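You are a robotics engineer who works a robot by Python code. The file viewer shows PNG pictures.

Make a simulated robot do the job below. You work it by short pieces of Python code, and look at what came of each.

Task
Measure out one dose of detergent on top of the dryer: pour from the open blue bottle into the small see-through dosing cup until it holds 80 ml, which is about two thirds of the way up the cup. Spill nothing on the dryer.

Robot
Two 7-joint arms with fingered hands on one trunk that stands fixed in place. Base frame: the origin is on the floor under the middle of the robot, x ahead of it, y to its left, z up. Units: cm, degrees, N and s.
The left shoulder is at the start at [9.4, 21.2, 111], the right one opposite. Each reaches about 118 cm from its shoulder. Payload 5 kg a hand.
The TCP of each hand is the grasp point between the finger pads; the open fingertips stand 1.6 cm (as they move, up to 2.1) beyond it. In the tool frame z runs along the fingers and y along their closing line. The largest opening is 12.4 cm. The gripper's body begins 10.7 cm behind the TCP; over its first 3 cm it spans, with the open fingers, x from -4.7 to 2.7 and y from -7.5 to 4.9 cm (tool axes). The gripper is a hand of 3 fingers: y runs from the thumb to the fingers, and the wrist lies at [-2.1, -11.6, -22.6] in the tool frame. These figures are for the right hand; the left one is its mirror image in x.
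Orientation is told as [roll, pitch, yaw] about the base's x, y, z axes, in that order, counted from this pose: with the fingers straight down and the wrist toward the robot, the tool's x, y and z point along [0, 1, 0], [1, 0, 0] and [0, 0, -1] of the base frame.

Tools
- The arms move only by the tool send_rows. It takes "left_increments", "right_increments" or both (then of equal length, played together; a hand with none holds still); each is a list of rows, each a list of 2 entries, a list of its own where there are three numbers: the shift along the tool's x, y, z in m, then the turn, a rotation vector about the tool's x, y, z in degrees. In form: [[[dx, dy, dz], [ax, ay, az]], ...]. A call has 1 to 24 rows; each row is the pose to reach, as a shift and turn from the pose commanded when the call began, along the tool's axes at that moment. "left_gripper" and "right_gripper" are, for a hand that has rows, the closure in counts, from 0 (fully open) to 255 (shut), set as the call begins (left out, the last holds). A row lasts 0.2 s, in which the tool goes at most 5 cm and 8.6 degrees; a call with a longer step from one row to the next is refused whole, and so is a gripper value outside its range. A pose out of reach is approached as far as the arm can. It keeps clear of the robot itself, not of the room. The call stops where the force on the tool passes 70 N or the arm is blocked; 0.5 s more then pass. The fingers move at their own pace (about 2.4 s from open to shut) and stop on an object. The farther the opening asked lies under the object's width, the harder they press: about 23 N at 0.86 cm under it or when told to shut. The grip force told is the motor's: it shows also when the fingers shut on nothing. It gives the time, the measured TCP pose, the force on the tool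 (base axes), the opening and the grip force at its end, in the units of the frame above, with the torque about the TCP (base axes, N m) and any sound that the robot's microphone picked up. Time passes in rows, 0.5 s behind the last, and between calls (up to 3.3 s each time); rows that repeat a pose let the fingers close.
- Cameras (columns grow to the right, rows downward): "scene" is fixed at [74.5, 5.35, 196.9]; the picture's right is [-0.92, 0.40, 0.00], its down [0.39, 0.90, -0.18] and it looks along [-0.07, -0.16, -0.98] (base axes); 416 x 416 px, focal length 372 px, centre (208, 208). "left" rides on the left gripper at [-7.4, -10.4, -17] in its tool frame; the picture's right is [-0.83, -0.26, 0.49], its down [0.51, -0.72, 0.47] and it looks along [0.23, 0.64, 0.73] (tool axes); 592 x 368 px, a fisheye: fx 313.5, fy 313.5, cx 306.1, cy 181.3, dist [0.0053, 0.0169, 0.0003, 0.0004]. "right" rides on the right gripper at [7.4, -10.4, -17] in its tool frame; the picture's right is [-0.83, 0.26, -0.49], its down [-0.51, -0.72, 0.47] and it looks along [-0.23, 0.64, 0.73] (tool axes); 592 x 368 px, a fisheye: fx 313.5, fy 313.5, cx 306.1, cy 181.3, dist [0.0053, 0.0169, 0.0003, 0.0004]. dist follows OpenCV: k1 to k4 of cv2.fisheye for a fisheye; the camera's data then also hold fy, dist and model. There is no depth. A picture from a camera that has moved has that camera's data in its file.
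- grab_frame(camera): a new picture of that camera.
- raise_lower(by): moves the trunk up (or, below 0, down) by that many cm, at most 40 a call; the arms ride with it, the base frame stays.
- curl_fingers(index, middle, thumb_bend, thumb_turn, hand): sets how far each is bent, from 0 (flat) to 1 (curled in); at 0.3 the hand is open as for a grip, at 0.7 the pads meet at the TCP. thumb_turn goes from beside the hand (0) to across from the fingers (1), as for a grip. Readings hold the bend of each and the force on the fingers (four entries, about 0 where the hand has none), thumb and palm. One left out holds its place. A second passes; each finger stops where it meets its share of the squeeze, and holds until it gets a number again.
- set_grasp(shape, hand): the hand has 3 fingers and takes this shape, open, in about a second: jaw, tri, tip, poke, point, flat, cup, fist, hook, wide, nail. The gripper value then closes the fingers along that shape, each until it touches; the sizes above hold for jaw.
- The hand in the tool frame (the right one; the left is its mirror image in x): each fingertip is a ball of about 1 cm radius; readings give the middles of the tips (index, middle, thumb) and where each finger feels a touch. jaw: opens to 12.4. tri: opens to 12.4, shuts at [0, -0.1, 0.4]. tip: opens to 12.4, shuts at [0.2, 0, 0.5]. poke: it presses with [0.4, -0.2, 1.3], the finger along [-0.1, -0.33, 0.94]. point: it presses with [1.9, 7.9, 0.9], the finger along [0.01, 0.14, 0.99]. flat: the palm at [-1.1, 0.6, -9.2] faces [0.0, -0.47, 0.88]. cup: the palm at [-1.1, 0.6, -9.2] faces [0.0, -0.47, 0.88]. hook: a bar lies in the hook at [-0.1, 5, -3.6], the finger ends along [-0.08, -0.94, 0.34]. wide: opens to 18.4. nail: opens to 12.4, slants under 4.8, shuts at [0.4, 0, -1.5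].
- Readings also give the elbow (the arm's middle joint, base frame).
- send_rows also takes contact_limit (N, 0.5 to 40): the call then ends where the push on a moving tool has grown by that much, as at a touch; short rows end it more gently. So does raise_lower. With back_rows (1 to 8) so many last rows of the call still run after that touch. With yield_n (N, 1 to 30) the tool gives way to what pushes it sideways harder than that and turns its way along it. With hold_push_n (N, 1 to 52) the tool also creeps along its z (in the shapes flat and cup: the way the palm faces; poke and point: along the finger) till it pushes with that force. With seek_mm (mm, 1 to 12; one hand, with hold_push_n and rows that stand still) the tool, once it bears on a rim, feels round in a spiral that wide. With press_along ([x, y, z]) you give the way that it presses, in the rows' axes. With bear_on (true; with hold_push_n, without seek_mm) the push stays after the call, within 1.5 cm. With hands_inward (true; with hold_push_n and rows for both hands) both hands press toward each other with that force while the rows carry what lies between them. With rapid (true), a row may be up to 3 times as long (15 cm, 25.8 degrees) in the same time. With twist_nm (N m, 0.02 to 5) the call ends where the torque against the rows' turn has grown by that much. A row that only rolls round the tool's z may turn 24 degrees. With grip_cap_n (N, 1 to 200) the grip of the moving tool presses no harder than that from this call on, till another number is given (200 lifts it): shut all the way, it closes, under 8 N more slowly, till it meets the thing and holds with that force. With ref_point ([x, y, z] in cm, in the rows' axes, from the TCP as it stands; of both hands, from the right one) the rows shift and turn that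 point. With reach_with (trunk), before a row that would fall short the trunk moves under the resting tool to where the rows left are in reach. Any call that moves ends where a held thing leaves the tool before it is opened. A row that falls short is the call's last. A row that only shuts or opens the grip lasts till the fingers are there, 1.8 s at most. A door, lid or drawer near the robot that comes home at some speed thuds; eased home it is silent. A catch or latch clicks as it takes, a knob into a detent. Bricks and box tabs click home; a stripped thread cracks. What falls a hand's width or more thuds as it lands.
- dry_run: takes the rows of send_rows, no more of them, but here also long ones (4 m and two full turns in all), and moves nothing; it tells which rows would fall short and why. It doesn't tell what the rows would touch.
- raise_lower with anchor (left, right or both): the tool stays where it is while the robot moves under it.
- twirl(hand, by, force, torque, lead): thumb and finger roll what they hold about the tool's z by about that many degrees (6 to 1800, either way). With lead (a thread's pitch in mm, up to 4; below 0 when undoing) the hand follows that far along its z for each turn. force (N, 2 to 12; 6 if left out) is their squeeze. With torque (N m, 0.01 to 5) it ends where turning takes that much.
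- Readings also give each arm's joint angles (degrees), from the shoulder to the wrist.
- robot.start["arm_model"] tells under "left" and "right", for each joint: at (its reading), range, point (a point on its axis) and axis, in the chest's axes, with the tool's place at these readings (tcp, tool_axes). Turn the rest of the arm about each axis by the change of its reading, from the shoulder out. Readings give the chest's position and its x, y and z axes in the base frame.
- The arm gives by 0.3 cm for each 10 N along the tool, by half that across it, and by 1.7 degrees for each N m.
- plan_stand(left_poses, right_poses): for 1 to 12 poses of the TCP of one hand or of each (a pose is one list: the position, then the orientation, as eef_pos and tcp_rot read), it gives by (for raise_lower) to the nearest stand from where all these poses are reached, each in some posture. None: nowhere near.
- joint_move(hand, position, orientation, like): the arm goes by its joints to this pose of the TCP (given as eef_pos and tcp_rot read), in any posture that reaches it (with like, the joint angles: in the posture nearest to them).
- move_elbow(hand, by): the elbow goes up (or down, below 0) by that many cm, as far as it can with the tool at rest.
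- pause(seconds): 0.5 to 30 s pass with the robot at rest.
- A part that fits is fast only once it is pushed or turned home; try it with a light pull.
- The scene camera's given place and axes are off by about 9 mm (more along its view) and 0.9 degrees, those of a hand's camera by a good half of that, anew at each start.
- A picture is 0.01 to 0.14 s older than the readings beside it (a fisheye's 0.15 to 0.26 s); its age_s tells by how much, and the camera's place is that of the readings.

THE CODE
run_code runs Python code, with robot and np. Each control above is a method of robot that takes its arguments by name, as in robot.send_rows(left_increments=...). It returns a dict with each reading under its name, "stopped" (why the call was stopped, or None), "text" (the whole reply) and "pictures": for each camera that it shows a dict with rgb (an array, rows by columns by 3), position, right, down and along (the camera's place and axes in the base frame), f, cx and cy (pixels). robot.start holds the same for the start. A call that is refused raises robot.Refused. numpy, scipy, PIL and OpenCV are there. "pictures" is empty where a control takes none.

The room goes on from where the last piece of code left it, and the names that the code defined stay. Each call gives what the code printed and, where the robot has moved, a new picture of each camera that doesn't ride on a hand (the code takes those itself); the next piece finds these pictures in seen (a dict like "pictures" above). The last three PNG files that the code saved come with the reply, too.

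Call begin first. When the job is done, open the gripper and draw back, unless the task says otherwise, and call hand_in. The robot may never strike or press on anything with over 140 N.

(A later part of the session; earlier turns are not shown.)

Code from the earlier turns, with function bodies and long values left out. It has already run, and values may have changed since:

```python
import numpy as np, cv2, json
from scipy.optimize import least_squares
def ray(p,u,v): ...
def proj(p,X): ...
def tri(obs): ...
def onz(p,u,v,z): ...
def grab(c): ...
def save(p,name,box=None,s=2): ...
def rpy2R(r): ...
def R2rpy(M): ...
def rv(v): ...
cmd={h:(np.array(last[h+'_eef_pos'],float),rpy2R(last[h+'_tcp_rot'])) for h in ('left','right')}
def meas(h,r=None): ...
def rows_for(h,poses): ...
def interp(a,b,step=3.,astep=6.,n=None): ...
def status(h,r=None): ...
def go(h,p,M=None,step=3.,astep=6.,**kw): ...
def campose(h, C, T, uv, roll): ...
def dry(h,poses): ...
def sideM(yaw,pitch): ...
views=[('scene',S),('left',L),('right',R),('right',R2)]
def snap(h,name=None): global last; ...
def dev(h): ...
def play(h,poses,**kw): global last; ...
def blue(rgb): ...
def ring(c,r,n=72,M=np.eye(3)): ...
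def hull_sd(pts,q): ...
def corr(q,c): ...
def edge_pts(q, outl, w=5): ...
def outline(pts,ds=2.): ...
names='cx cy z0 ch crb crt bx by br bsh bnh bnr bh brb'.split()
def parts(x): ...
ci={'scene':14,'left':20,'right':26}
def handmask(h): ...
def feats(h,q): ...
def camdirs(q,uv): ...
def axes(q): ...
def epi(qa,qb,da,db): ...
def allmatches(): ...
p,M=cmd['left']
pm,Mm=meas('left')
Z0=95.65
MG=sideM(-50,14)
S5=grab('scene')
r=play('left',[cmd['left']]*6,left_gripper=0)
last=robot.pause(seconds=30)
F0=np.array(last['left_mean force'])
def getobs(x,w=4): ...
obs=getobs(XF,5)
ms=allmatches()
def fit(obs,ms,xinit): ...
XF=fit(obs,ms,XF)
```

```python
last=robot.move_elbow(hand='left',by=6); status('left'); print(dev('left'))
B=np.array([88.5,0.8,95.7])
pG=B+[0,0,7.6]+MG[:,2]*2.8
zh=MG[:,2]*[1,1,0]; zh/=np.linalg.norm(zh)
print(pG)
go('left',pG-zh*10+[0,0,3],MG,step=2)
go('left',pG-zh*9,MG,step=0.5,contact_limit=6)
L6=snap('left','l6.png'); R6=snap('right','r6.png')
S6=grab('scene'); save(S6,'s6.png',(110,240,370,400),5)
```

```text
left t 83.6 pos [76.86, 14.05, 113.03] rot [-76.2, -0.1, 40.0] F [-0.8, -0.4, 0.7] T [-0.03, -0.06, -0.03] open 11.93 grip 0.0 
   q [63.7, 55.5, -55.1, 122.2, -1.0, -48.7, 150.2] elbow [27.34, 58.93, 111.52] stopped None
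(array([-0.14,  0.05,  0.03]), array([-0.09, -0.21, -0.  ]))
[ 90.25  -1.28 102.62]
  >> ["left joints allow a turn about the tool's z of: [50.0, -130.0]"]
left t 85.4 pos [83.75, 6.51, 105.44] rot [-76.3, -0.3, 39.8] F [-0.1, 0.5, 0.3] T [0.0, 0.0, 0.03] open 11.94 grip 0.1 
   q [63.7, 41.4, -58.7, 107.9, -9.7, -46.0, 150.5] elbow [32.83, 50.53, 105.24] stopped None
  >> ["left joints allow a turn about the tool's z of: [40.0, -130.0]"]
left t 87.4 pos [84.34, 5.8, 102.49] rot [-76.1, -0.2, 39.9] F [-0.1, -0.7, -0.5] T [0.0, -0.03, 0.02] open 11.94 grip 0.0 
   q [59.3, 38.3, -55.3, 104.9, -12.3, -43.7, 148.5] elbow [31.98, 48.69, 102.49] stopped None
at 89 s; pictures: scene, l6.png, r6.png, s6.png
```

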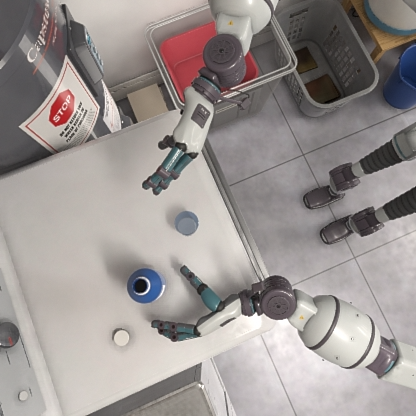

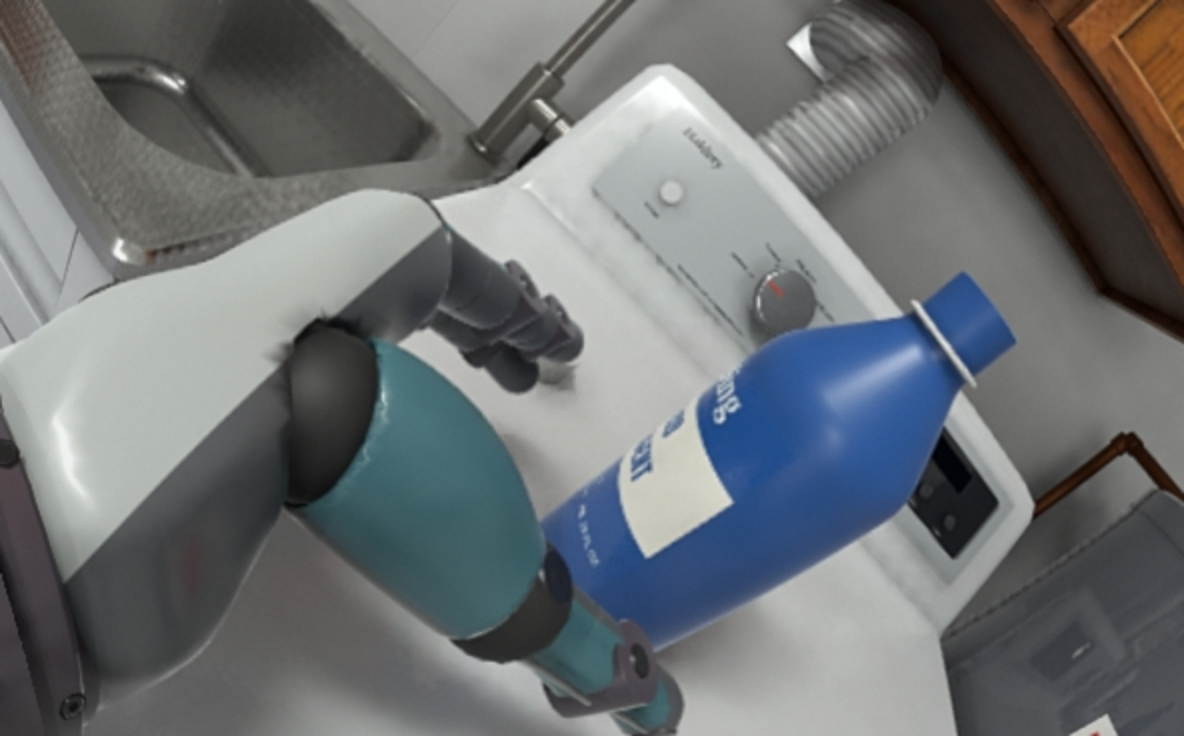

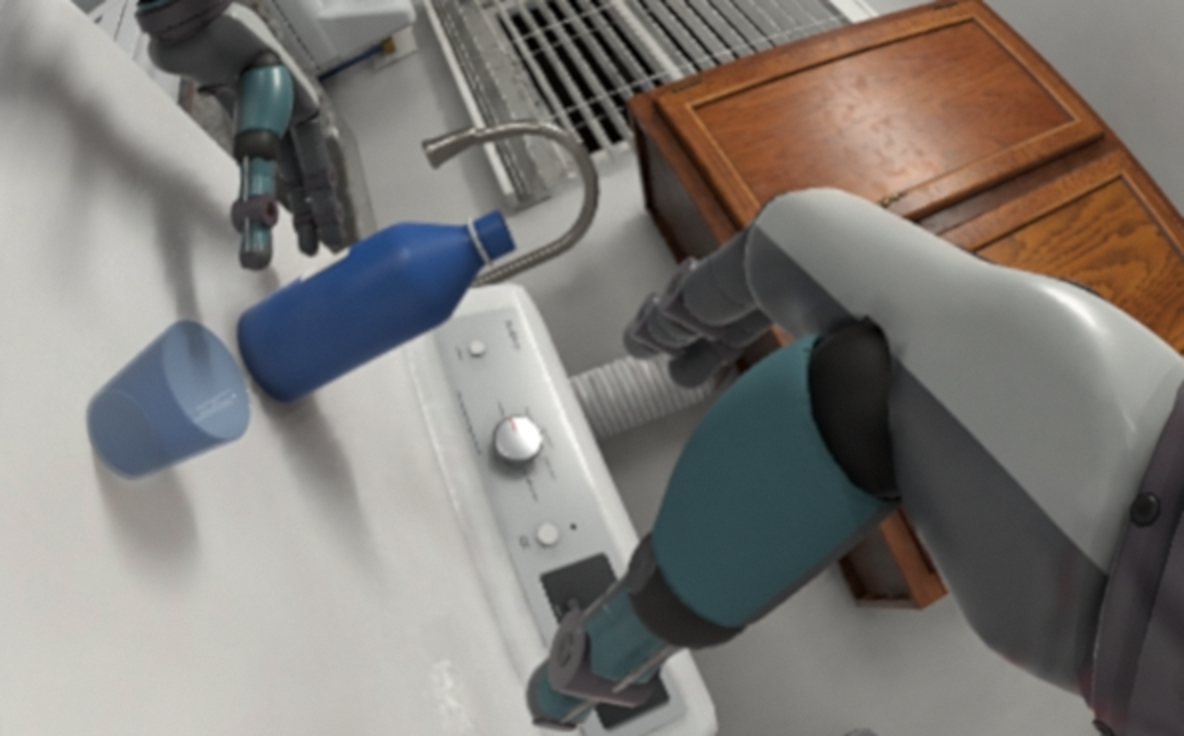

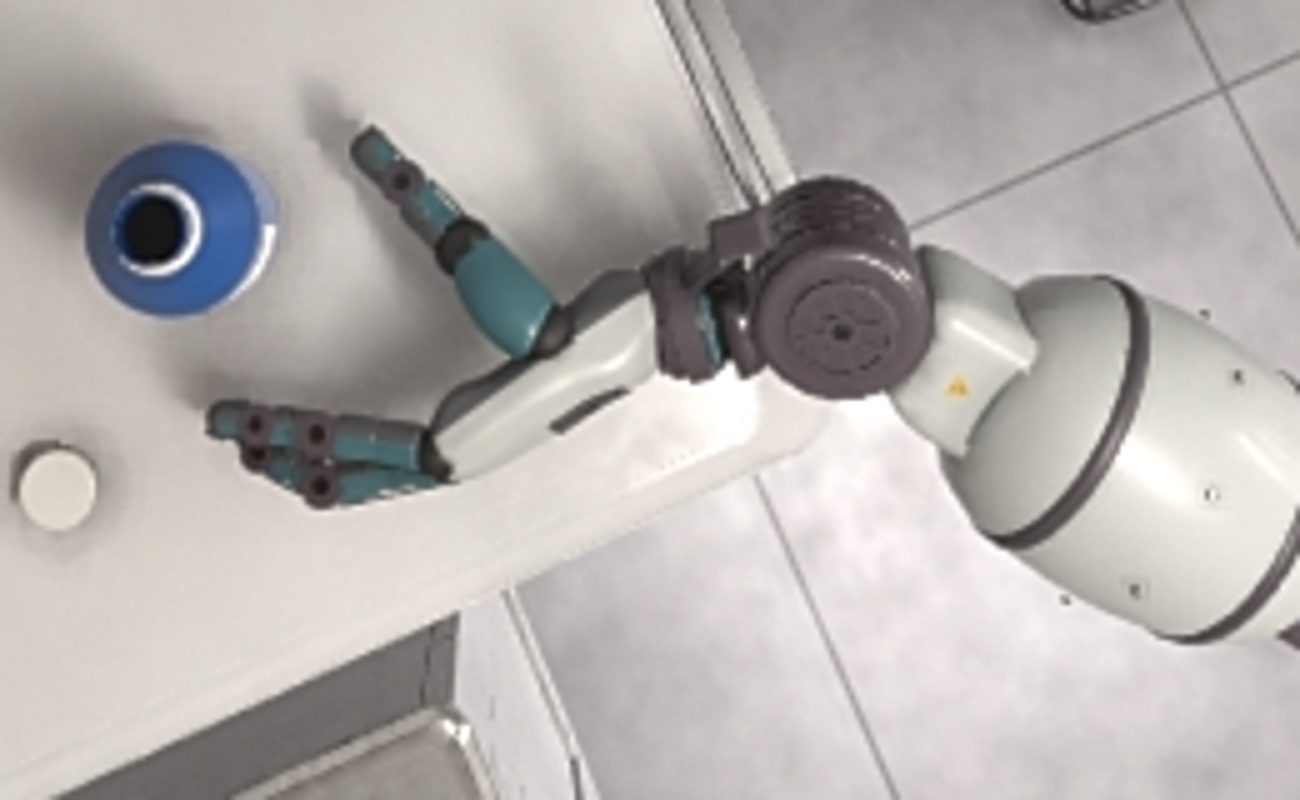

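```python
last=robot.move_elbow(hand='left',by=4); status('left')
r=go('left',pG,MG,step=0.5,contact_limit=4); print(r['left_finger forces'],r['left_fingertips'])
L7=snap('left','l7.png'); R7=grab('right'); save(R7,'r7.png',(0,0,300,260),4)
S7=grab('scene'); save(S7,'s7.png',(110,240,370,400),5)
```

```text
left t 89.7 pos [84.36, 5.81, 102.53] rot [-76.2, -0.2, 39.9] F [0.0, -0.7, 0.2] T [0.02, -0.01, -0.01] open 11.94 grip 0.0 
   q [66.1, 41.3, -64.8, 104.9, -14.3, -45.3, 157.5] elbow [33.66, 50.37, 106.19] stopped None
  >> ["left joints allow a turn about the tool's z of: [40.0, -160.0]"]
left t 93.7 pos [90.19, -1.22, 102.6] rot [-76.2, -0.3, 39.9] F [0.2, -0.1, -1.4] T [0.02, -0.01, -0.01] open 11.94 grip 0.0 
   q [66.2, 29.0, -59.6, 93.8, -13.1, -43.5, 149.2] elbow [37.66, 41.68, 102.9] stopped None
[0.0, 0.0, 0.1, 0.0, 0.1, 0.0] [[-0.94, 7.2, 0.37], [1.55, 7.2, 0.52], [-0.02, -7.26, 0.21]]
at 94 s; pictures: scene, l7.png, r7.png, s7.png
```

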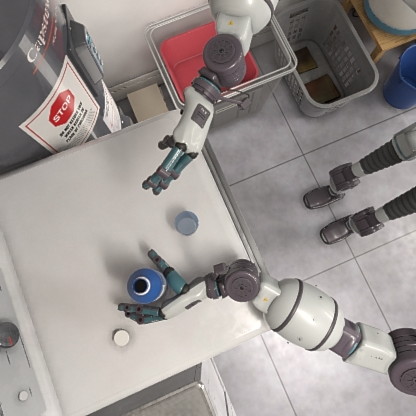

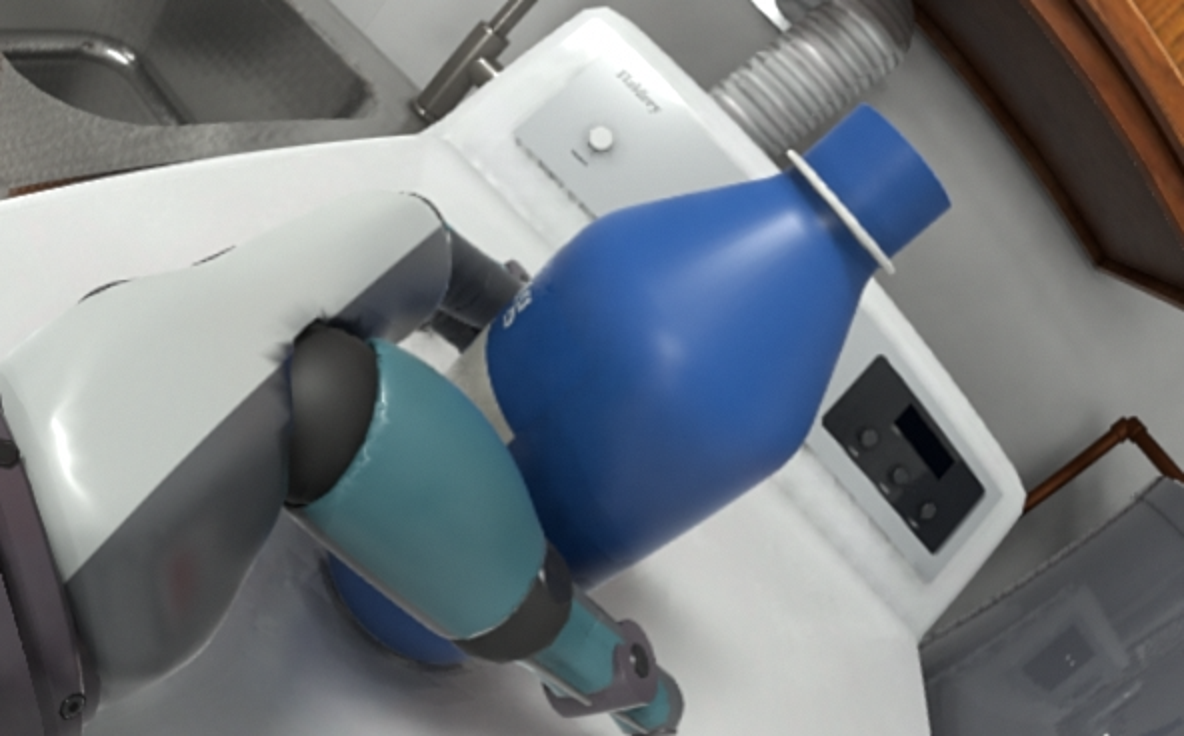

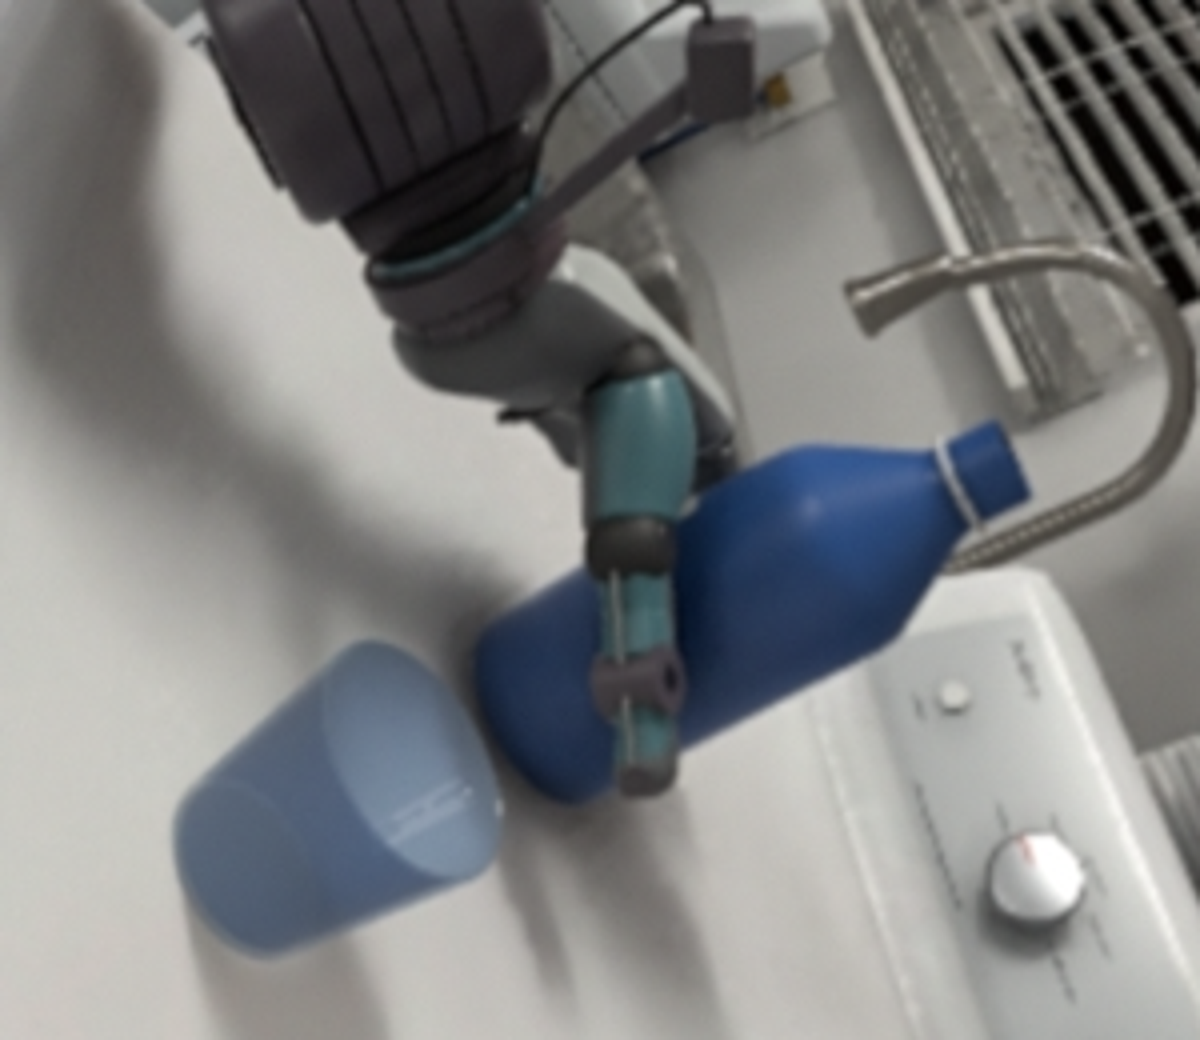

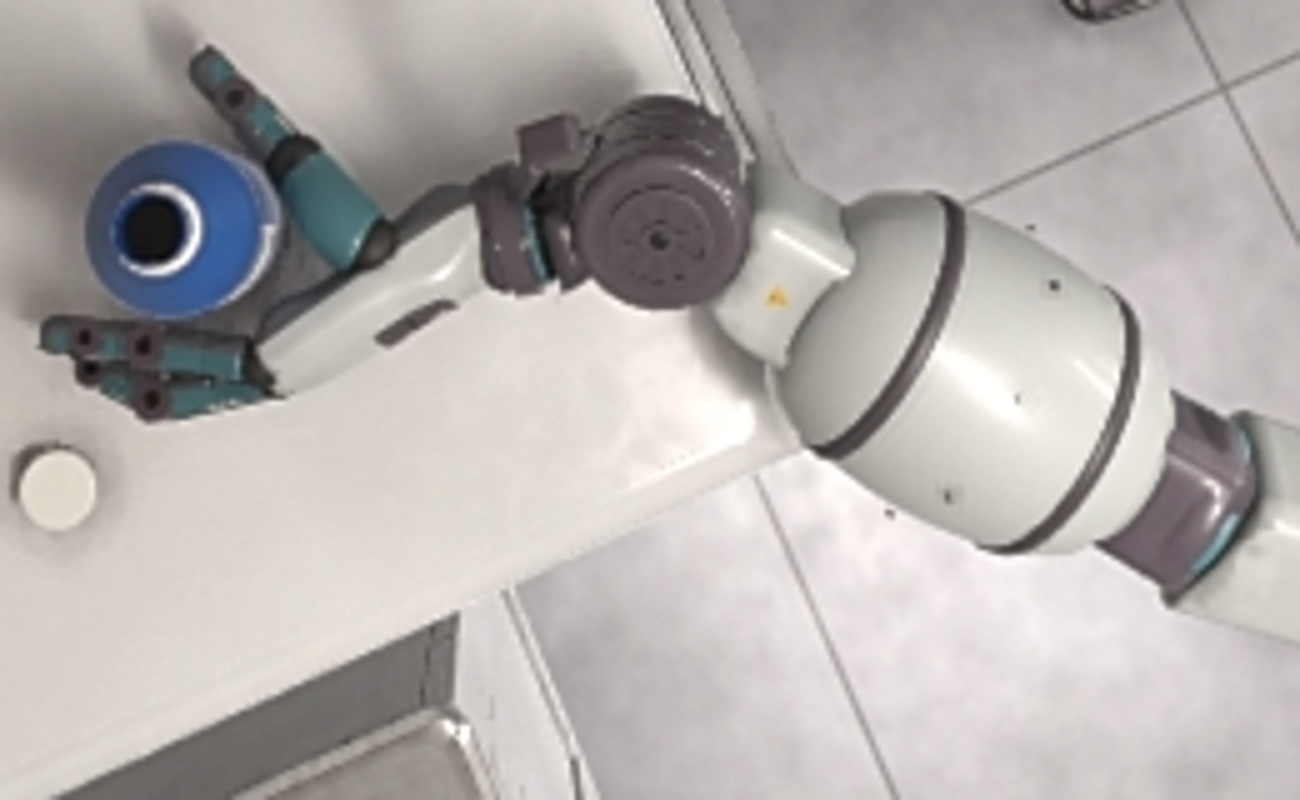

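```python
def hand(r=None):
    r=r or last; print('open',r['left_opening'],'grip',r['left_grip_force'],'ff',r['left_finger forces'],'tips',r['left_fingertips'],'F',r['left_contact_force'],r.get('left_mean force'),'T',r['left_ft_torque'],{k:v for k,v in r.items() if 'touch' in k})
for g in (70,90,105,118):
    r=play('left',[cmd['left']]*4,left_gripper=g); hand()
save(grab('left'),'l8.png'); save(grab('right'),'r8.png',(0,0,300,260),4); save(grab('scene'),'s8.png',(110,240,240,340),8)
```

```text
>> ["left joints allow a turn about the tool's z of: [40.0, -160.0]"]
open 8.99 grip 0.0 ff [0.1, 0.1, 0.1, 0.1, 0.0, 0.0] tips [[-0.83, 5.36, 0.46], [1.46, 5.5, 0.53], [0.06, -5.51, 0.39]] F [-0.4, 0.0, -0.4] [0.22, -0.16, -0.02] T [0.0, 0.01, 0.03] {}
  >> ["left joints allow a turn about the tool's z of: [40.0, -160.0]"]
open 8.06 grip 0.1 ff [0.0, 0.0, 0.1, 0.1, 0.0, 0.1] tips [[-0.88, 5.01, 0.46], [1.59, 5.03, 0.54], [-0.06, -5.13, 0.37]] F [-0.2, -0.1, -0.1] [0.02, -0.07, -0.26] T [0.0, 0.0, -0.01] {}
  >> ["left joints allow a turn about the tool's z of: [40.0, -160.0]"]
open 7.32 grip 0.1 ff [0.0, 0.0, 0.0, 0.0, 0.1, 0.0] tips [[-0.86, 4.58, 0.54], [1.59, 4.66, 0.45], [-0.05, -4.69, 0.33]] F [-0.4, -0.3, 1.1] [-0.01, -0.09, -0.15] T [0.0, -0.03, 0.0] {}
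  >> ["left joints allow a turn about the tool's z of: [40.0, -160.0]"]
open 6.57 grip 0.1 ff [0.0, 0.0, 0.1, 0.0, 0.1, 0.0] tips [[-0.86, 4.22, 0.44], [1.51, 4.28, 0.54], [-0.02, -4.35, 0.39]] F [-0.4, 0.0, -0.4] [-0.03, -0.02, 0.02] T [0.02, 0.02, -0.02] {}
at 100 s; pictures: scene, l8.png, r8.png, s8.png
```

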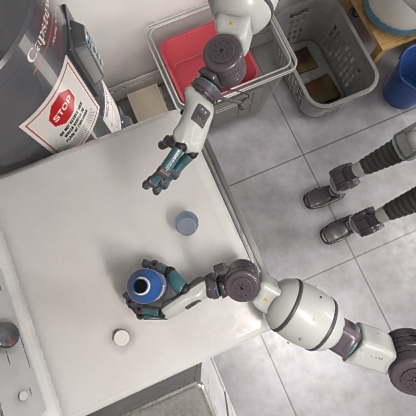

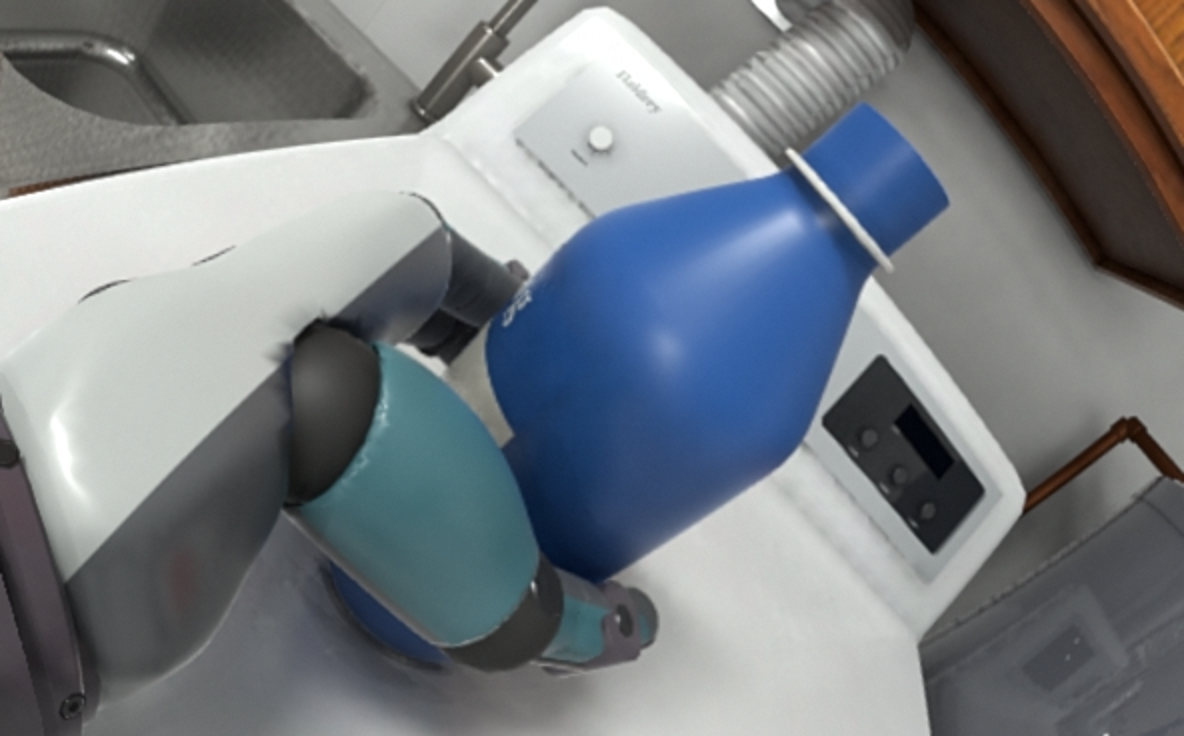

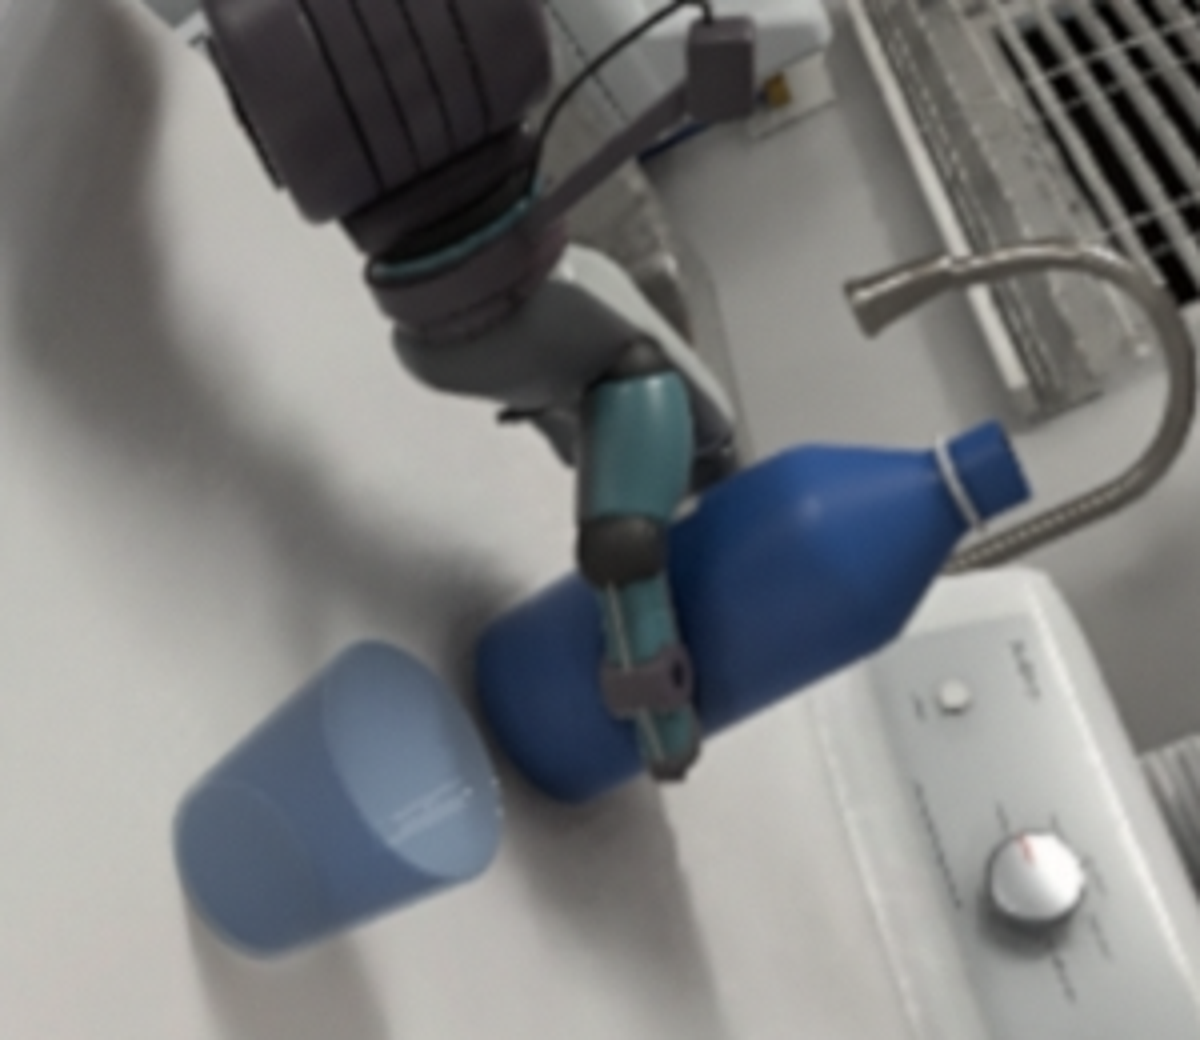

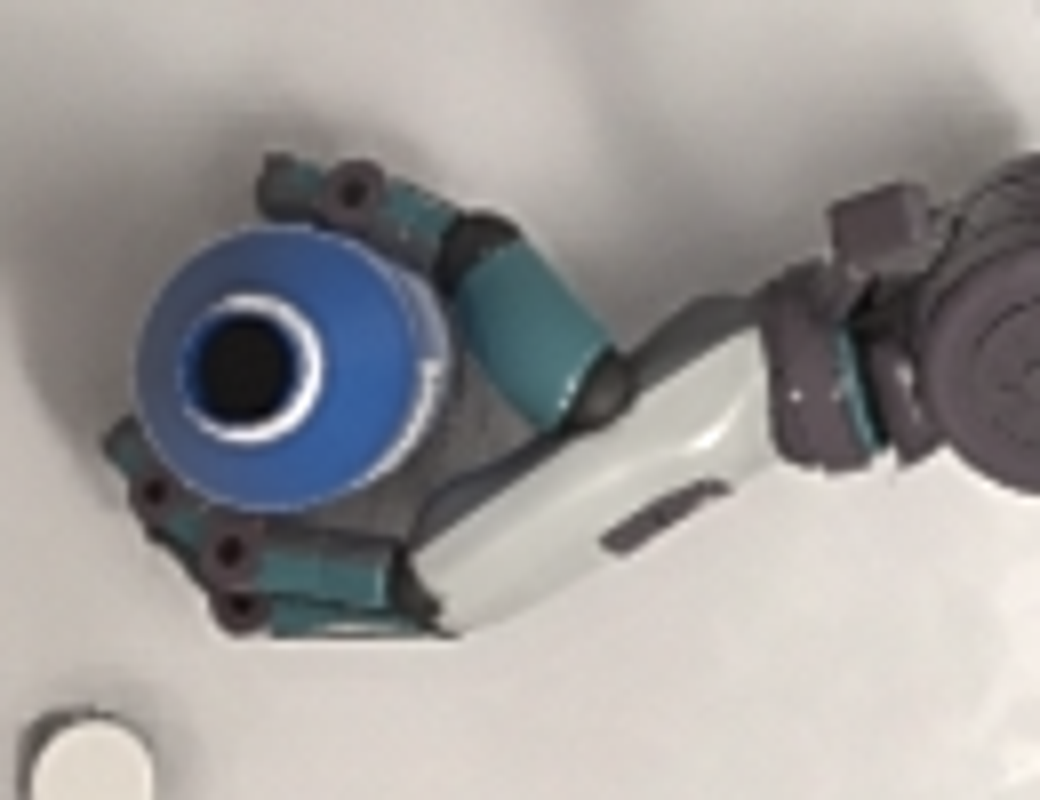

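```python
for g in (128,140,160,255):
    r=play('left',[cmd['left']]*5,left_gripper=g); hand()
print(r['text'])
L9=grab('left');save(L9,'l8.png'); save(grab('right'),'r8.png',(0,0,300,260),4); save(grab('scene'),'s8.png',(110,240,240,340),8)
```

```text
>> ["left joints allow a turn about the tool's z of: [40.0, -160.0]"]
open 6.19 grip 0.1 ff [0.1, 0.1, 0.0, 0.0, 0.2, 0.0] tips [[-0.8, 3.97, 0.54], [1.53, 4.04, 0.49], [0.05, -4.23, 0.3]] F [0.1, 0.2, 0.7] [-0.36, -0.46, 0.01] T [-0.01, -0.02, 0.02] {}
  >> ["left joints allow a turn about the tool's z of: [40.0, -160.0]"]
open 5.73 grip 2.9 ff [2.9, 1.8, 0.0, 0.0, 4.4, 0.0] tips [[-0.83, 3.76, 0.43], [1.5, 3.89, 0.53], [-0.05, -3.91, 0.42]] F [0.6, -1.0, -0.4] [-0.19, -0.12, 0.07] T [0.0, 0.0, -0.05] {'left_touch': [[-1.03, 3.88, -1.91], [1.65, 3.23, 0.08], [-0.05, -3.82, -2.02]]}
  >> ["left joints allow a turn about the tool's z of: [40.0, -160.0]"]
open 5.54 grip 23.0 ff [18.2, 8.0, 0.0, 0.0, 28.1, 0.0] tips [[-0.88, 3.6, 0.41], [1.5, 3.79, 0.49], [0.08, -3.67, 0.33]] F [-1.0, -0.6, -0.1] [-0.22, -0.97, -0.22] T [-0.03, 0.0, 0.04] {'left_touch': [[-0.99, 3.93, -1.87], [1.69, 3.16, 0.1], [-0.08, -3.68, -2.18]]}
  >> ["left joints allow a turn about the tool's z of: [40.0, -160.0]"]
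open 5.54 grip 22.7 ff [18.2, 8.1, 0.0, 0.0, 28.0, 0.1] tips [[-0.88, 3.6, 0.41], [1.5, 3.79, 0.49], [0.08, -3.67, 0.33]] F [-0.7, -0.8, -0.8] [-0.6, -0.53, -0.14] T [-0.03, -0.04, 0.0] {'left_touch': [[-1.04, 3.91, -1.91], [1.74, 3.25, 0.13], [-0.03, -3.73, -2.11]]}
clock: 105.5
left_eef_pos: [90.16, -1.26, 102.61]
left_tcp_rot: [-76.3, -0.2, 39.9]
left_contact_force: [-0.7, -0.8, -0.8]
left_mean force: [-0.6, -0.53, -0.14]
left_ft_torque: [-0.03, -0.04, 0.0]
left_opening: 5.54
left_grip_force: 22.7
left_shape: jaw
left_bend: [0.54, 0.52, 0.52, 1.0]
left_finger forces: [18.2, 8.1, 0.0, 0.0, 28.0, 0.1]
left_fingertips: [[-0.88, 3.6, 0.41], [1.5, 3.79, 0.49], [0.08, -3.67, 0.33]]
left_touch: [[-1.04, 3.91, -1.91], [1.74, 3.25, 0.13], [-0.03, -3.73, -2.11]]
left_joint angles: [66.1, 29.0, -59.6, 93.8, -13.3, -43.6, 149.3]
left_elbow: [37.85, 41.54, 102.76]
right_eef_pos: [74.31, -21.68, 117.62]
right_tcp_rot: [-41.7, -33.3, 64.2]
right_contact_force: [-1.2, -0.2, -0.7]
right_mean force: [-0.01, 0.16, -0.19]
right_ft_torque: [-0.02, 0.01, 0.03]
right_opening: 12.41
right_grip_force: 0.1
right_shape: jaw
right_bend: [0.3, 0.3, 0.3, 0.97]
right_finger forces: [0.0, 0.1, 0.1, 0.0, 0.0, 0.0]
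right_fingertips: [[0.83, 7.09, 0.3], [-1.52, 7.23, 0.52], [0.06, -7.2, 0.25]]
right_joint angles: [-65.5, 108.5, 78.2, 122.6, 7.4, -19.4, 48.5]
right_elbow: [23.24, -65.34, 132.05]
left joints allow a turn about the tool's z of: [40.0, -160.0]
trunk travel left (down, up): [-50.0, 6.4]
chest position: [3.1, -0.02, 131.88]
chest axes: [[0.9421, 0.0, -0.3354], [0.0, 1.0, 0.0001], [0.3354, -0.0001, 0.9421]]
at 106 s; pictures: scene, l8.png, r8.png, s8.png
```

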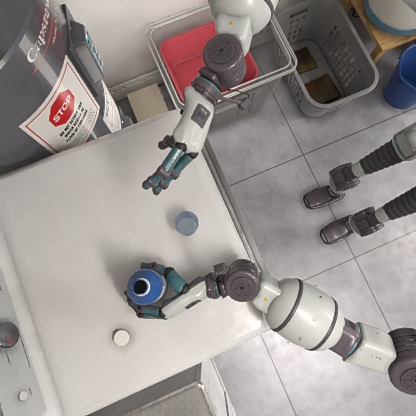

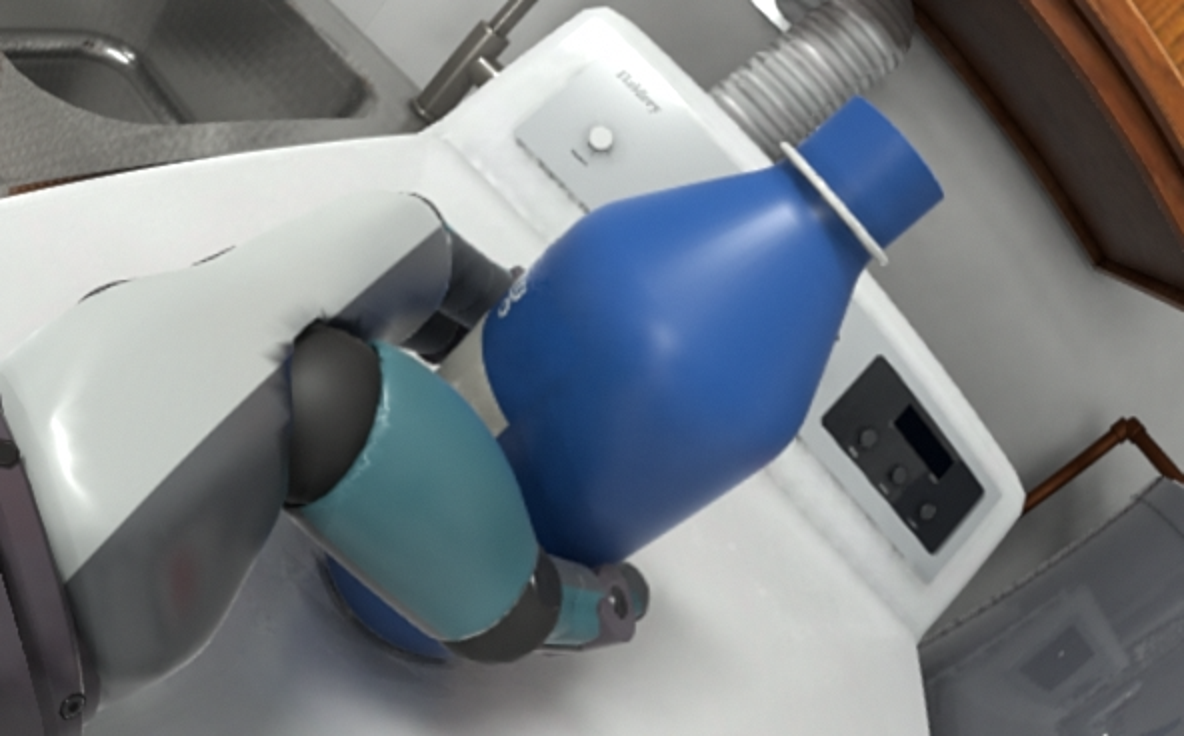

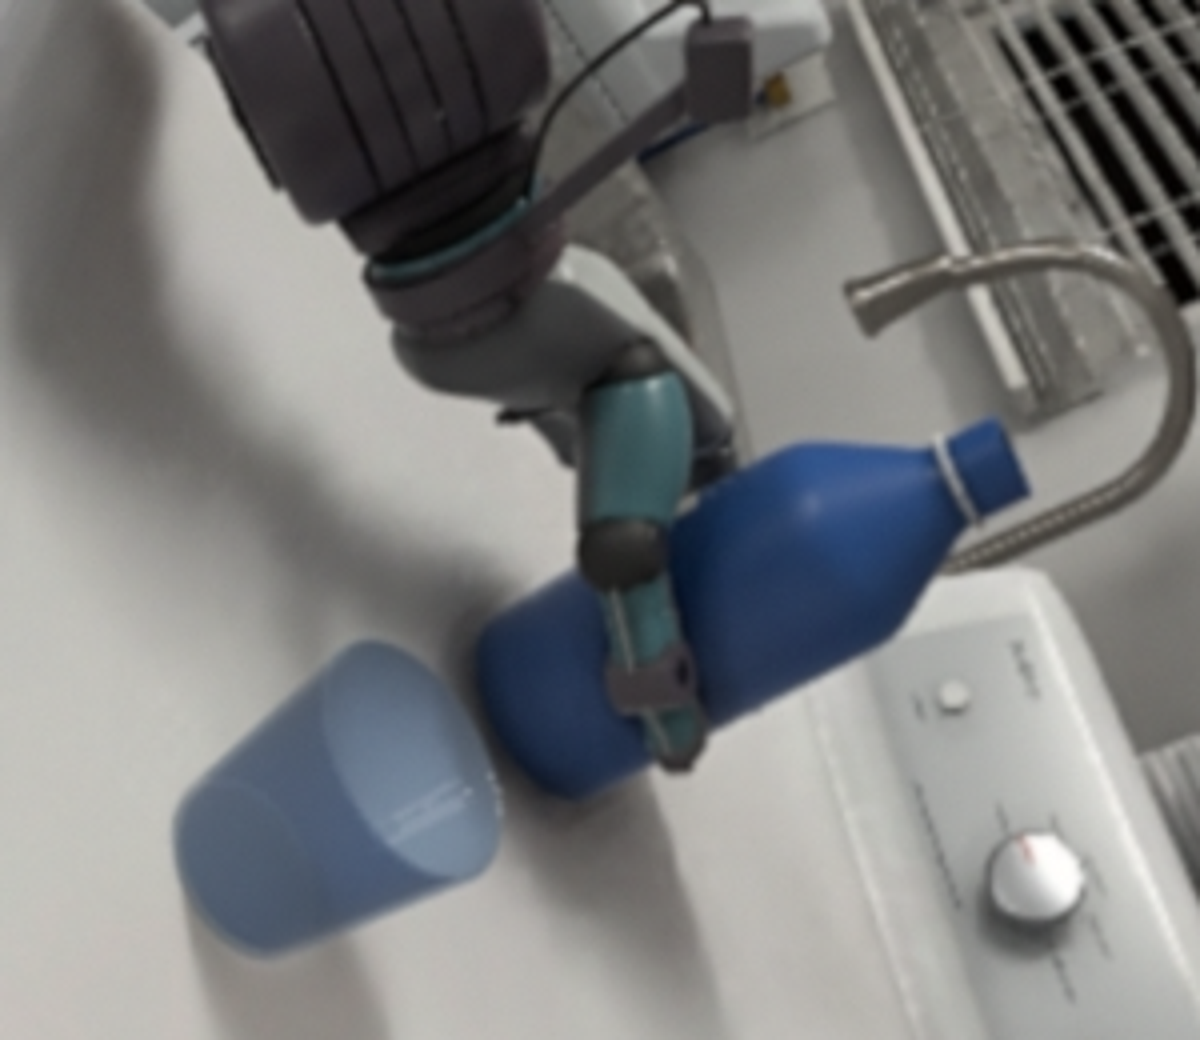

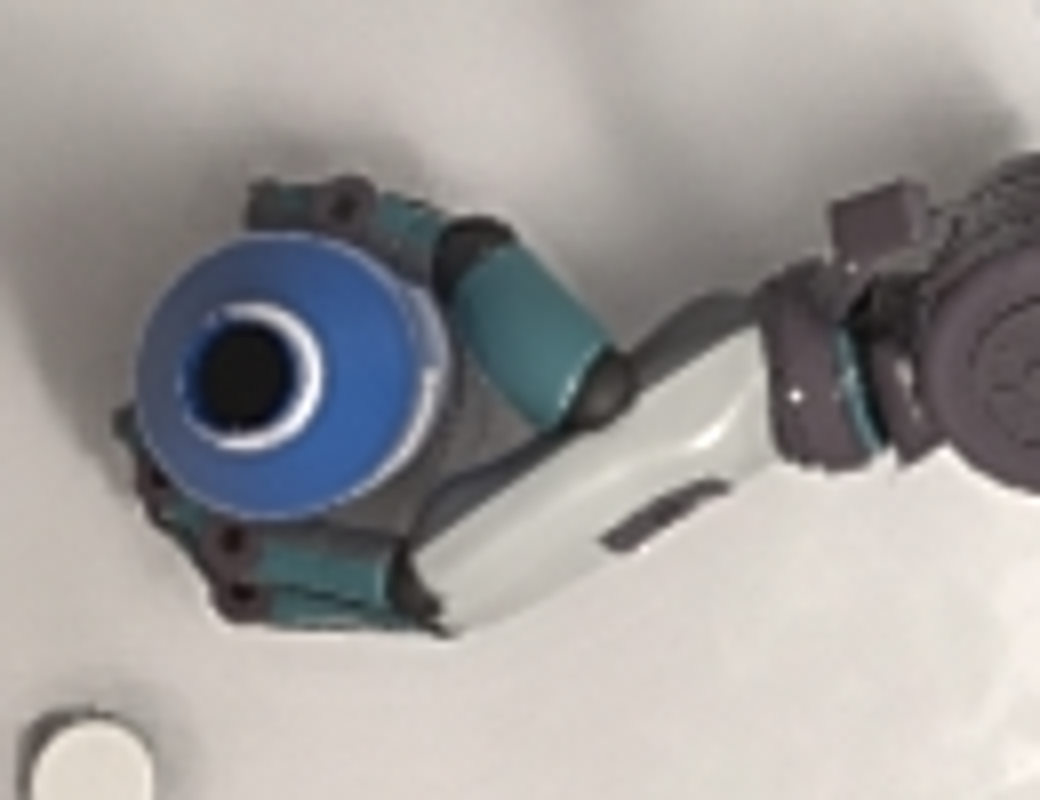

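```python
GR=meas('left')
go('left',pG+[0,0,2],step=0.3); hand()
go('left',pG+[0,0,7],step=0.6); hand()
W=[]
for i in range(2):
    last=robot.pause(seconds=30); W.append(last['left_mean force']); hand()
L10=grab('left');save(L10,'l8.png'); R10=grab('right'); save(R10,'r8.png',(0,0,360,260),4); S10=grab('scene'); save(S10,'s8.png',(110,240,240,340),8)
TC10=meas('left')
```

```text
>> ["left joints allow a turn about the tool's z of: [50.0, -150.0]"]
left t 107.2 pos [90.12, -1.13, 104.52] rot [-76.3, -0.2, 39.9] F [-0.9, -0.8, -4.0] T [-0.08, -0.08, -0.03] open 5.54 grip 23.3 
   q [67.0, 29.4, -59.0, 95.3, -11.1, -44.9, 147.6] elbow [38.01, 42.21, 103.18] stopped None
open 5.54 grip 23.3 ff [18.2, 8.8, 0.0, 0.1, 27.7, 0.0] tips [[-0.94, 3.62, 0.52], [1.61, 3.82, 0.5], [0.08, -3.67, 0.33]] F [-0.9, -0.8, -4.0] None T [-0.08, -0.08, -0.03] {'left_touch': [[-0.98, 3.87, -1.89], [1.77, 3.13, 0.17], [0.04, -3.76, -2.09]]}
  >> ["left joints allow a turn about the tool's z of: [50.0, -140.0]"]
left t 109.3 pos [90.16, -1.13, 109.56] rot [-76.2, 0.0, 40.1] F [0.9, 0.2, -3.5] T [-0.07, -0.03, 0.0] open 5.53 grip 23.2 
   q [70.8, 30.3, -59.2, 97.9, -5.5, -48.3, 145.0] elbow [39.37, 42.6, 106.02] stopped None
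open 5.53 grip 23.2 ff [18.3, 8.4, 0.0, 0.1, 27.0, 0.0] tips [[-0.8, 3.56, 0.41], [1.61, 3.82, 0.5], [-0.12, -3.55, 0.26]] F [0.9, 0.2, -3.5] None T [-0.07, -0.03, 0.0] {'left_touch': [[-0.95, 3.9, -1.95], [1.66, 3.2, 0.09], [-0.14, -3.65, -2.04]]}
open 5.55 grip 23.2 ff [17.0, 11.1, 0.0, 0.0, 28.1, 0.0] tips [[-0.78, 3.61, 0.43], [1.6, 3.83, 0.4], [0.0, -3.61, 0.21]] F [0.9, 0.4, -3.3] [-0.07, -0.02, -3.82] T [-0.07, -0.09, -0.01] {'left_touch': [[-0.87, 3.91, -1.85], [1.72, 3.21, 0.09], [-0.02, -3.7, -2.12]]}
open 5.55 grip 23.2 ff [17.1, 11.1, 0.0, 0.0, 28.2, 0.1] tips [[-0.78, 3.61, 0.43], [1.6, 3.83, 0.4], [0.09, -3.59, 0.37]] F [-0.2, 0.3, -4.4] [0.06, 0.0, -3.94] T [-0.11, -0.02, 0.03] {'left_touch': [[-0.88, 3.91, -1.99], [1.72, 3.22, 0.21], [0.03, -3.7, -2.12]]}
at 169 s; pictures: scene, l8.png, r8.png, s8.png
```

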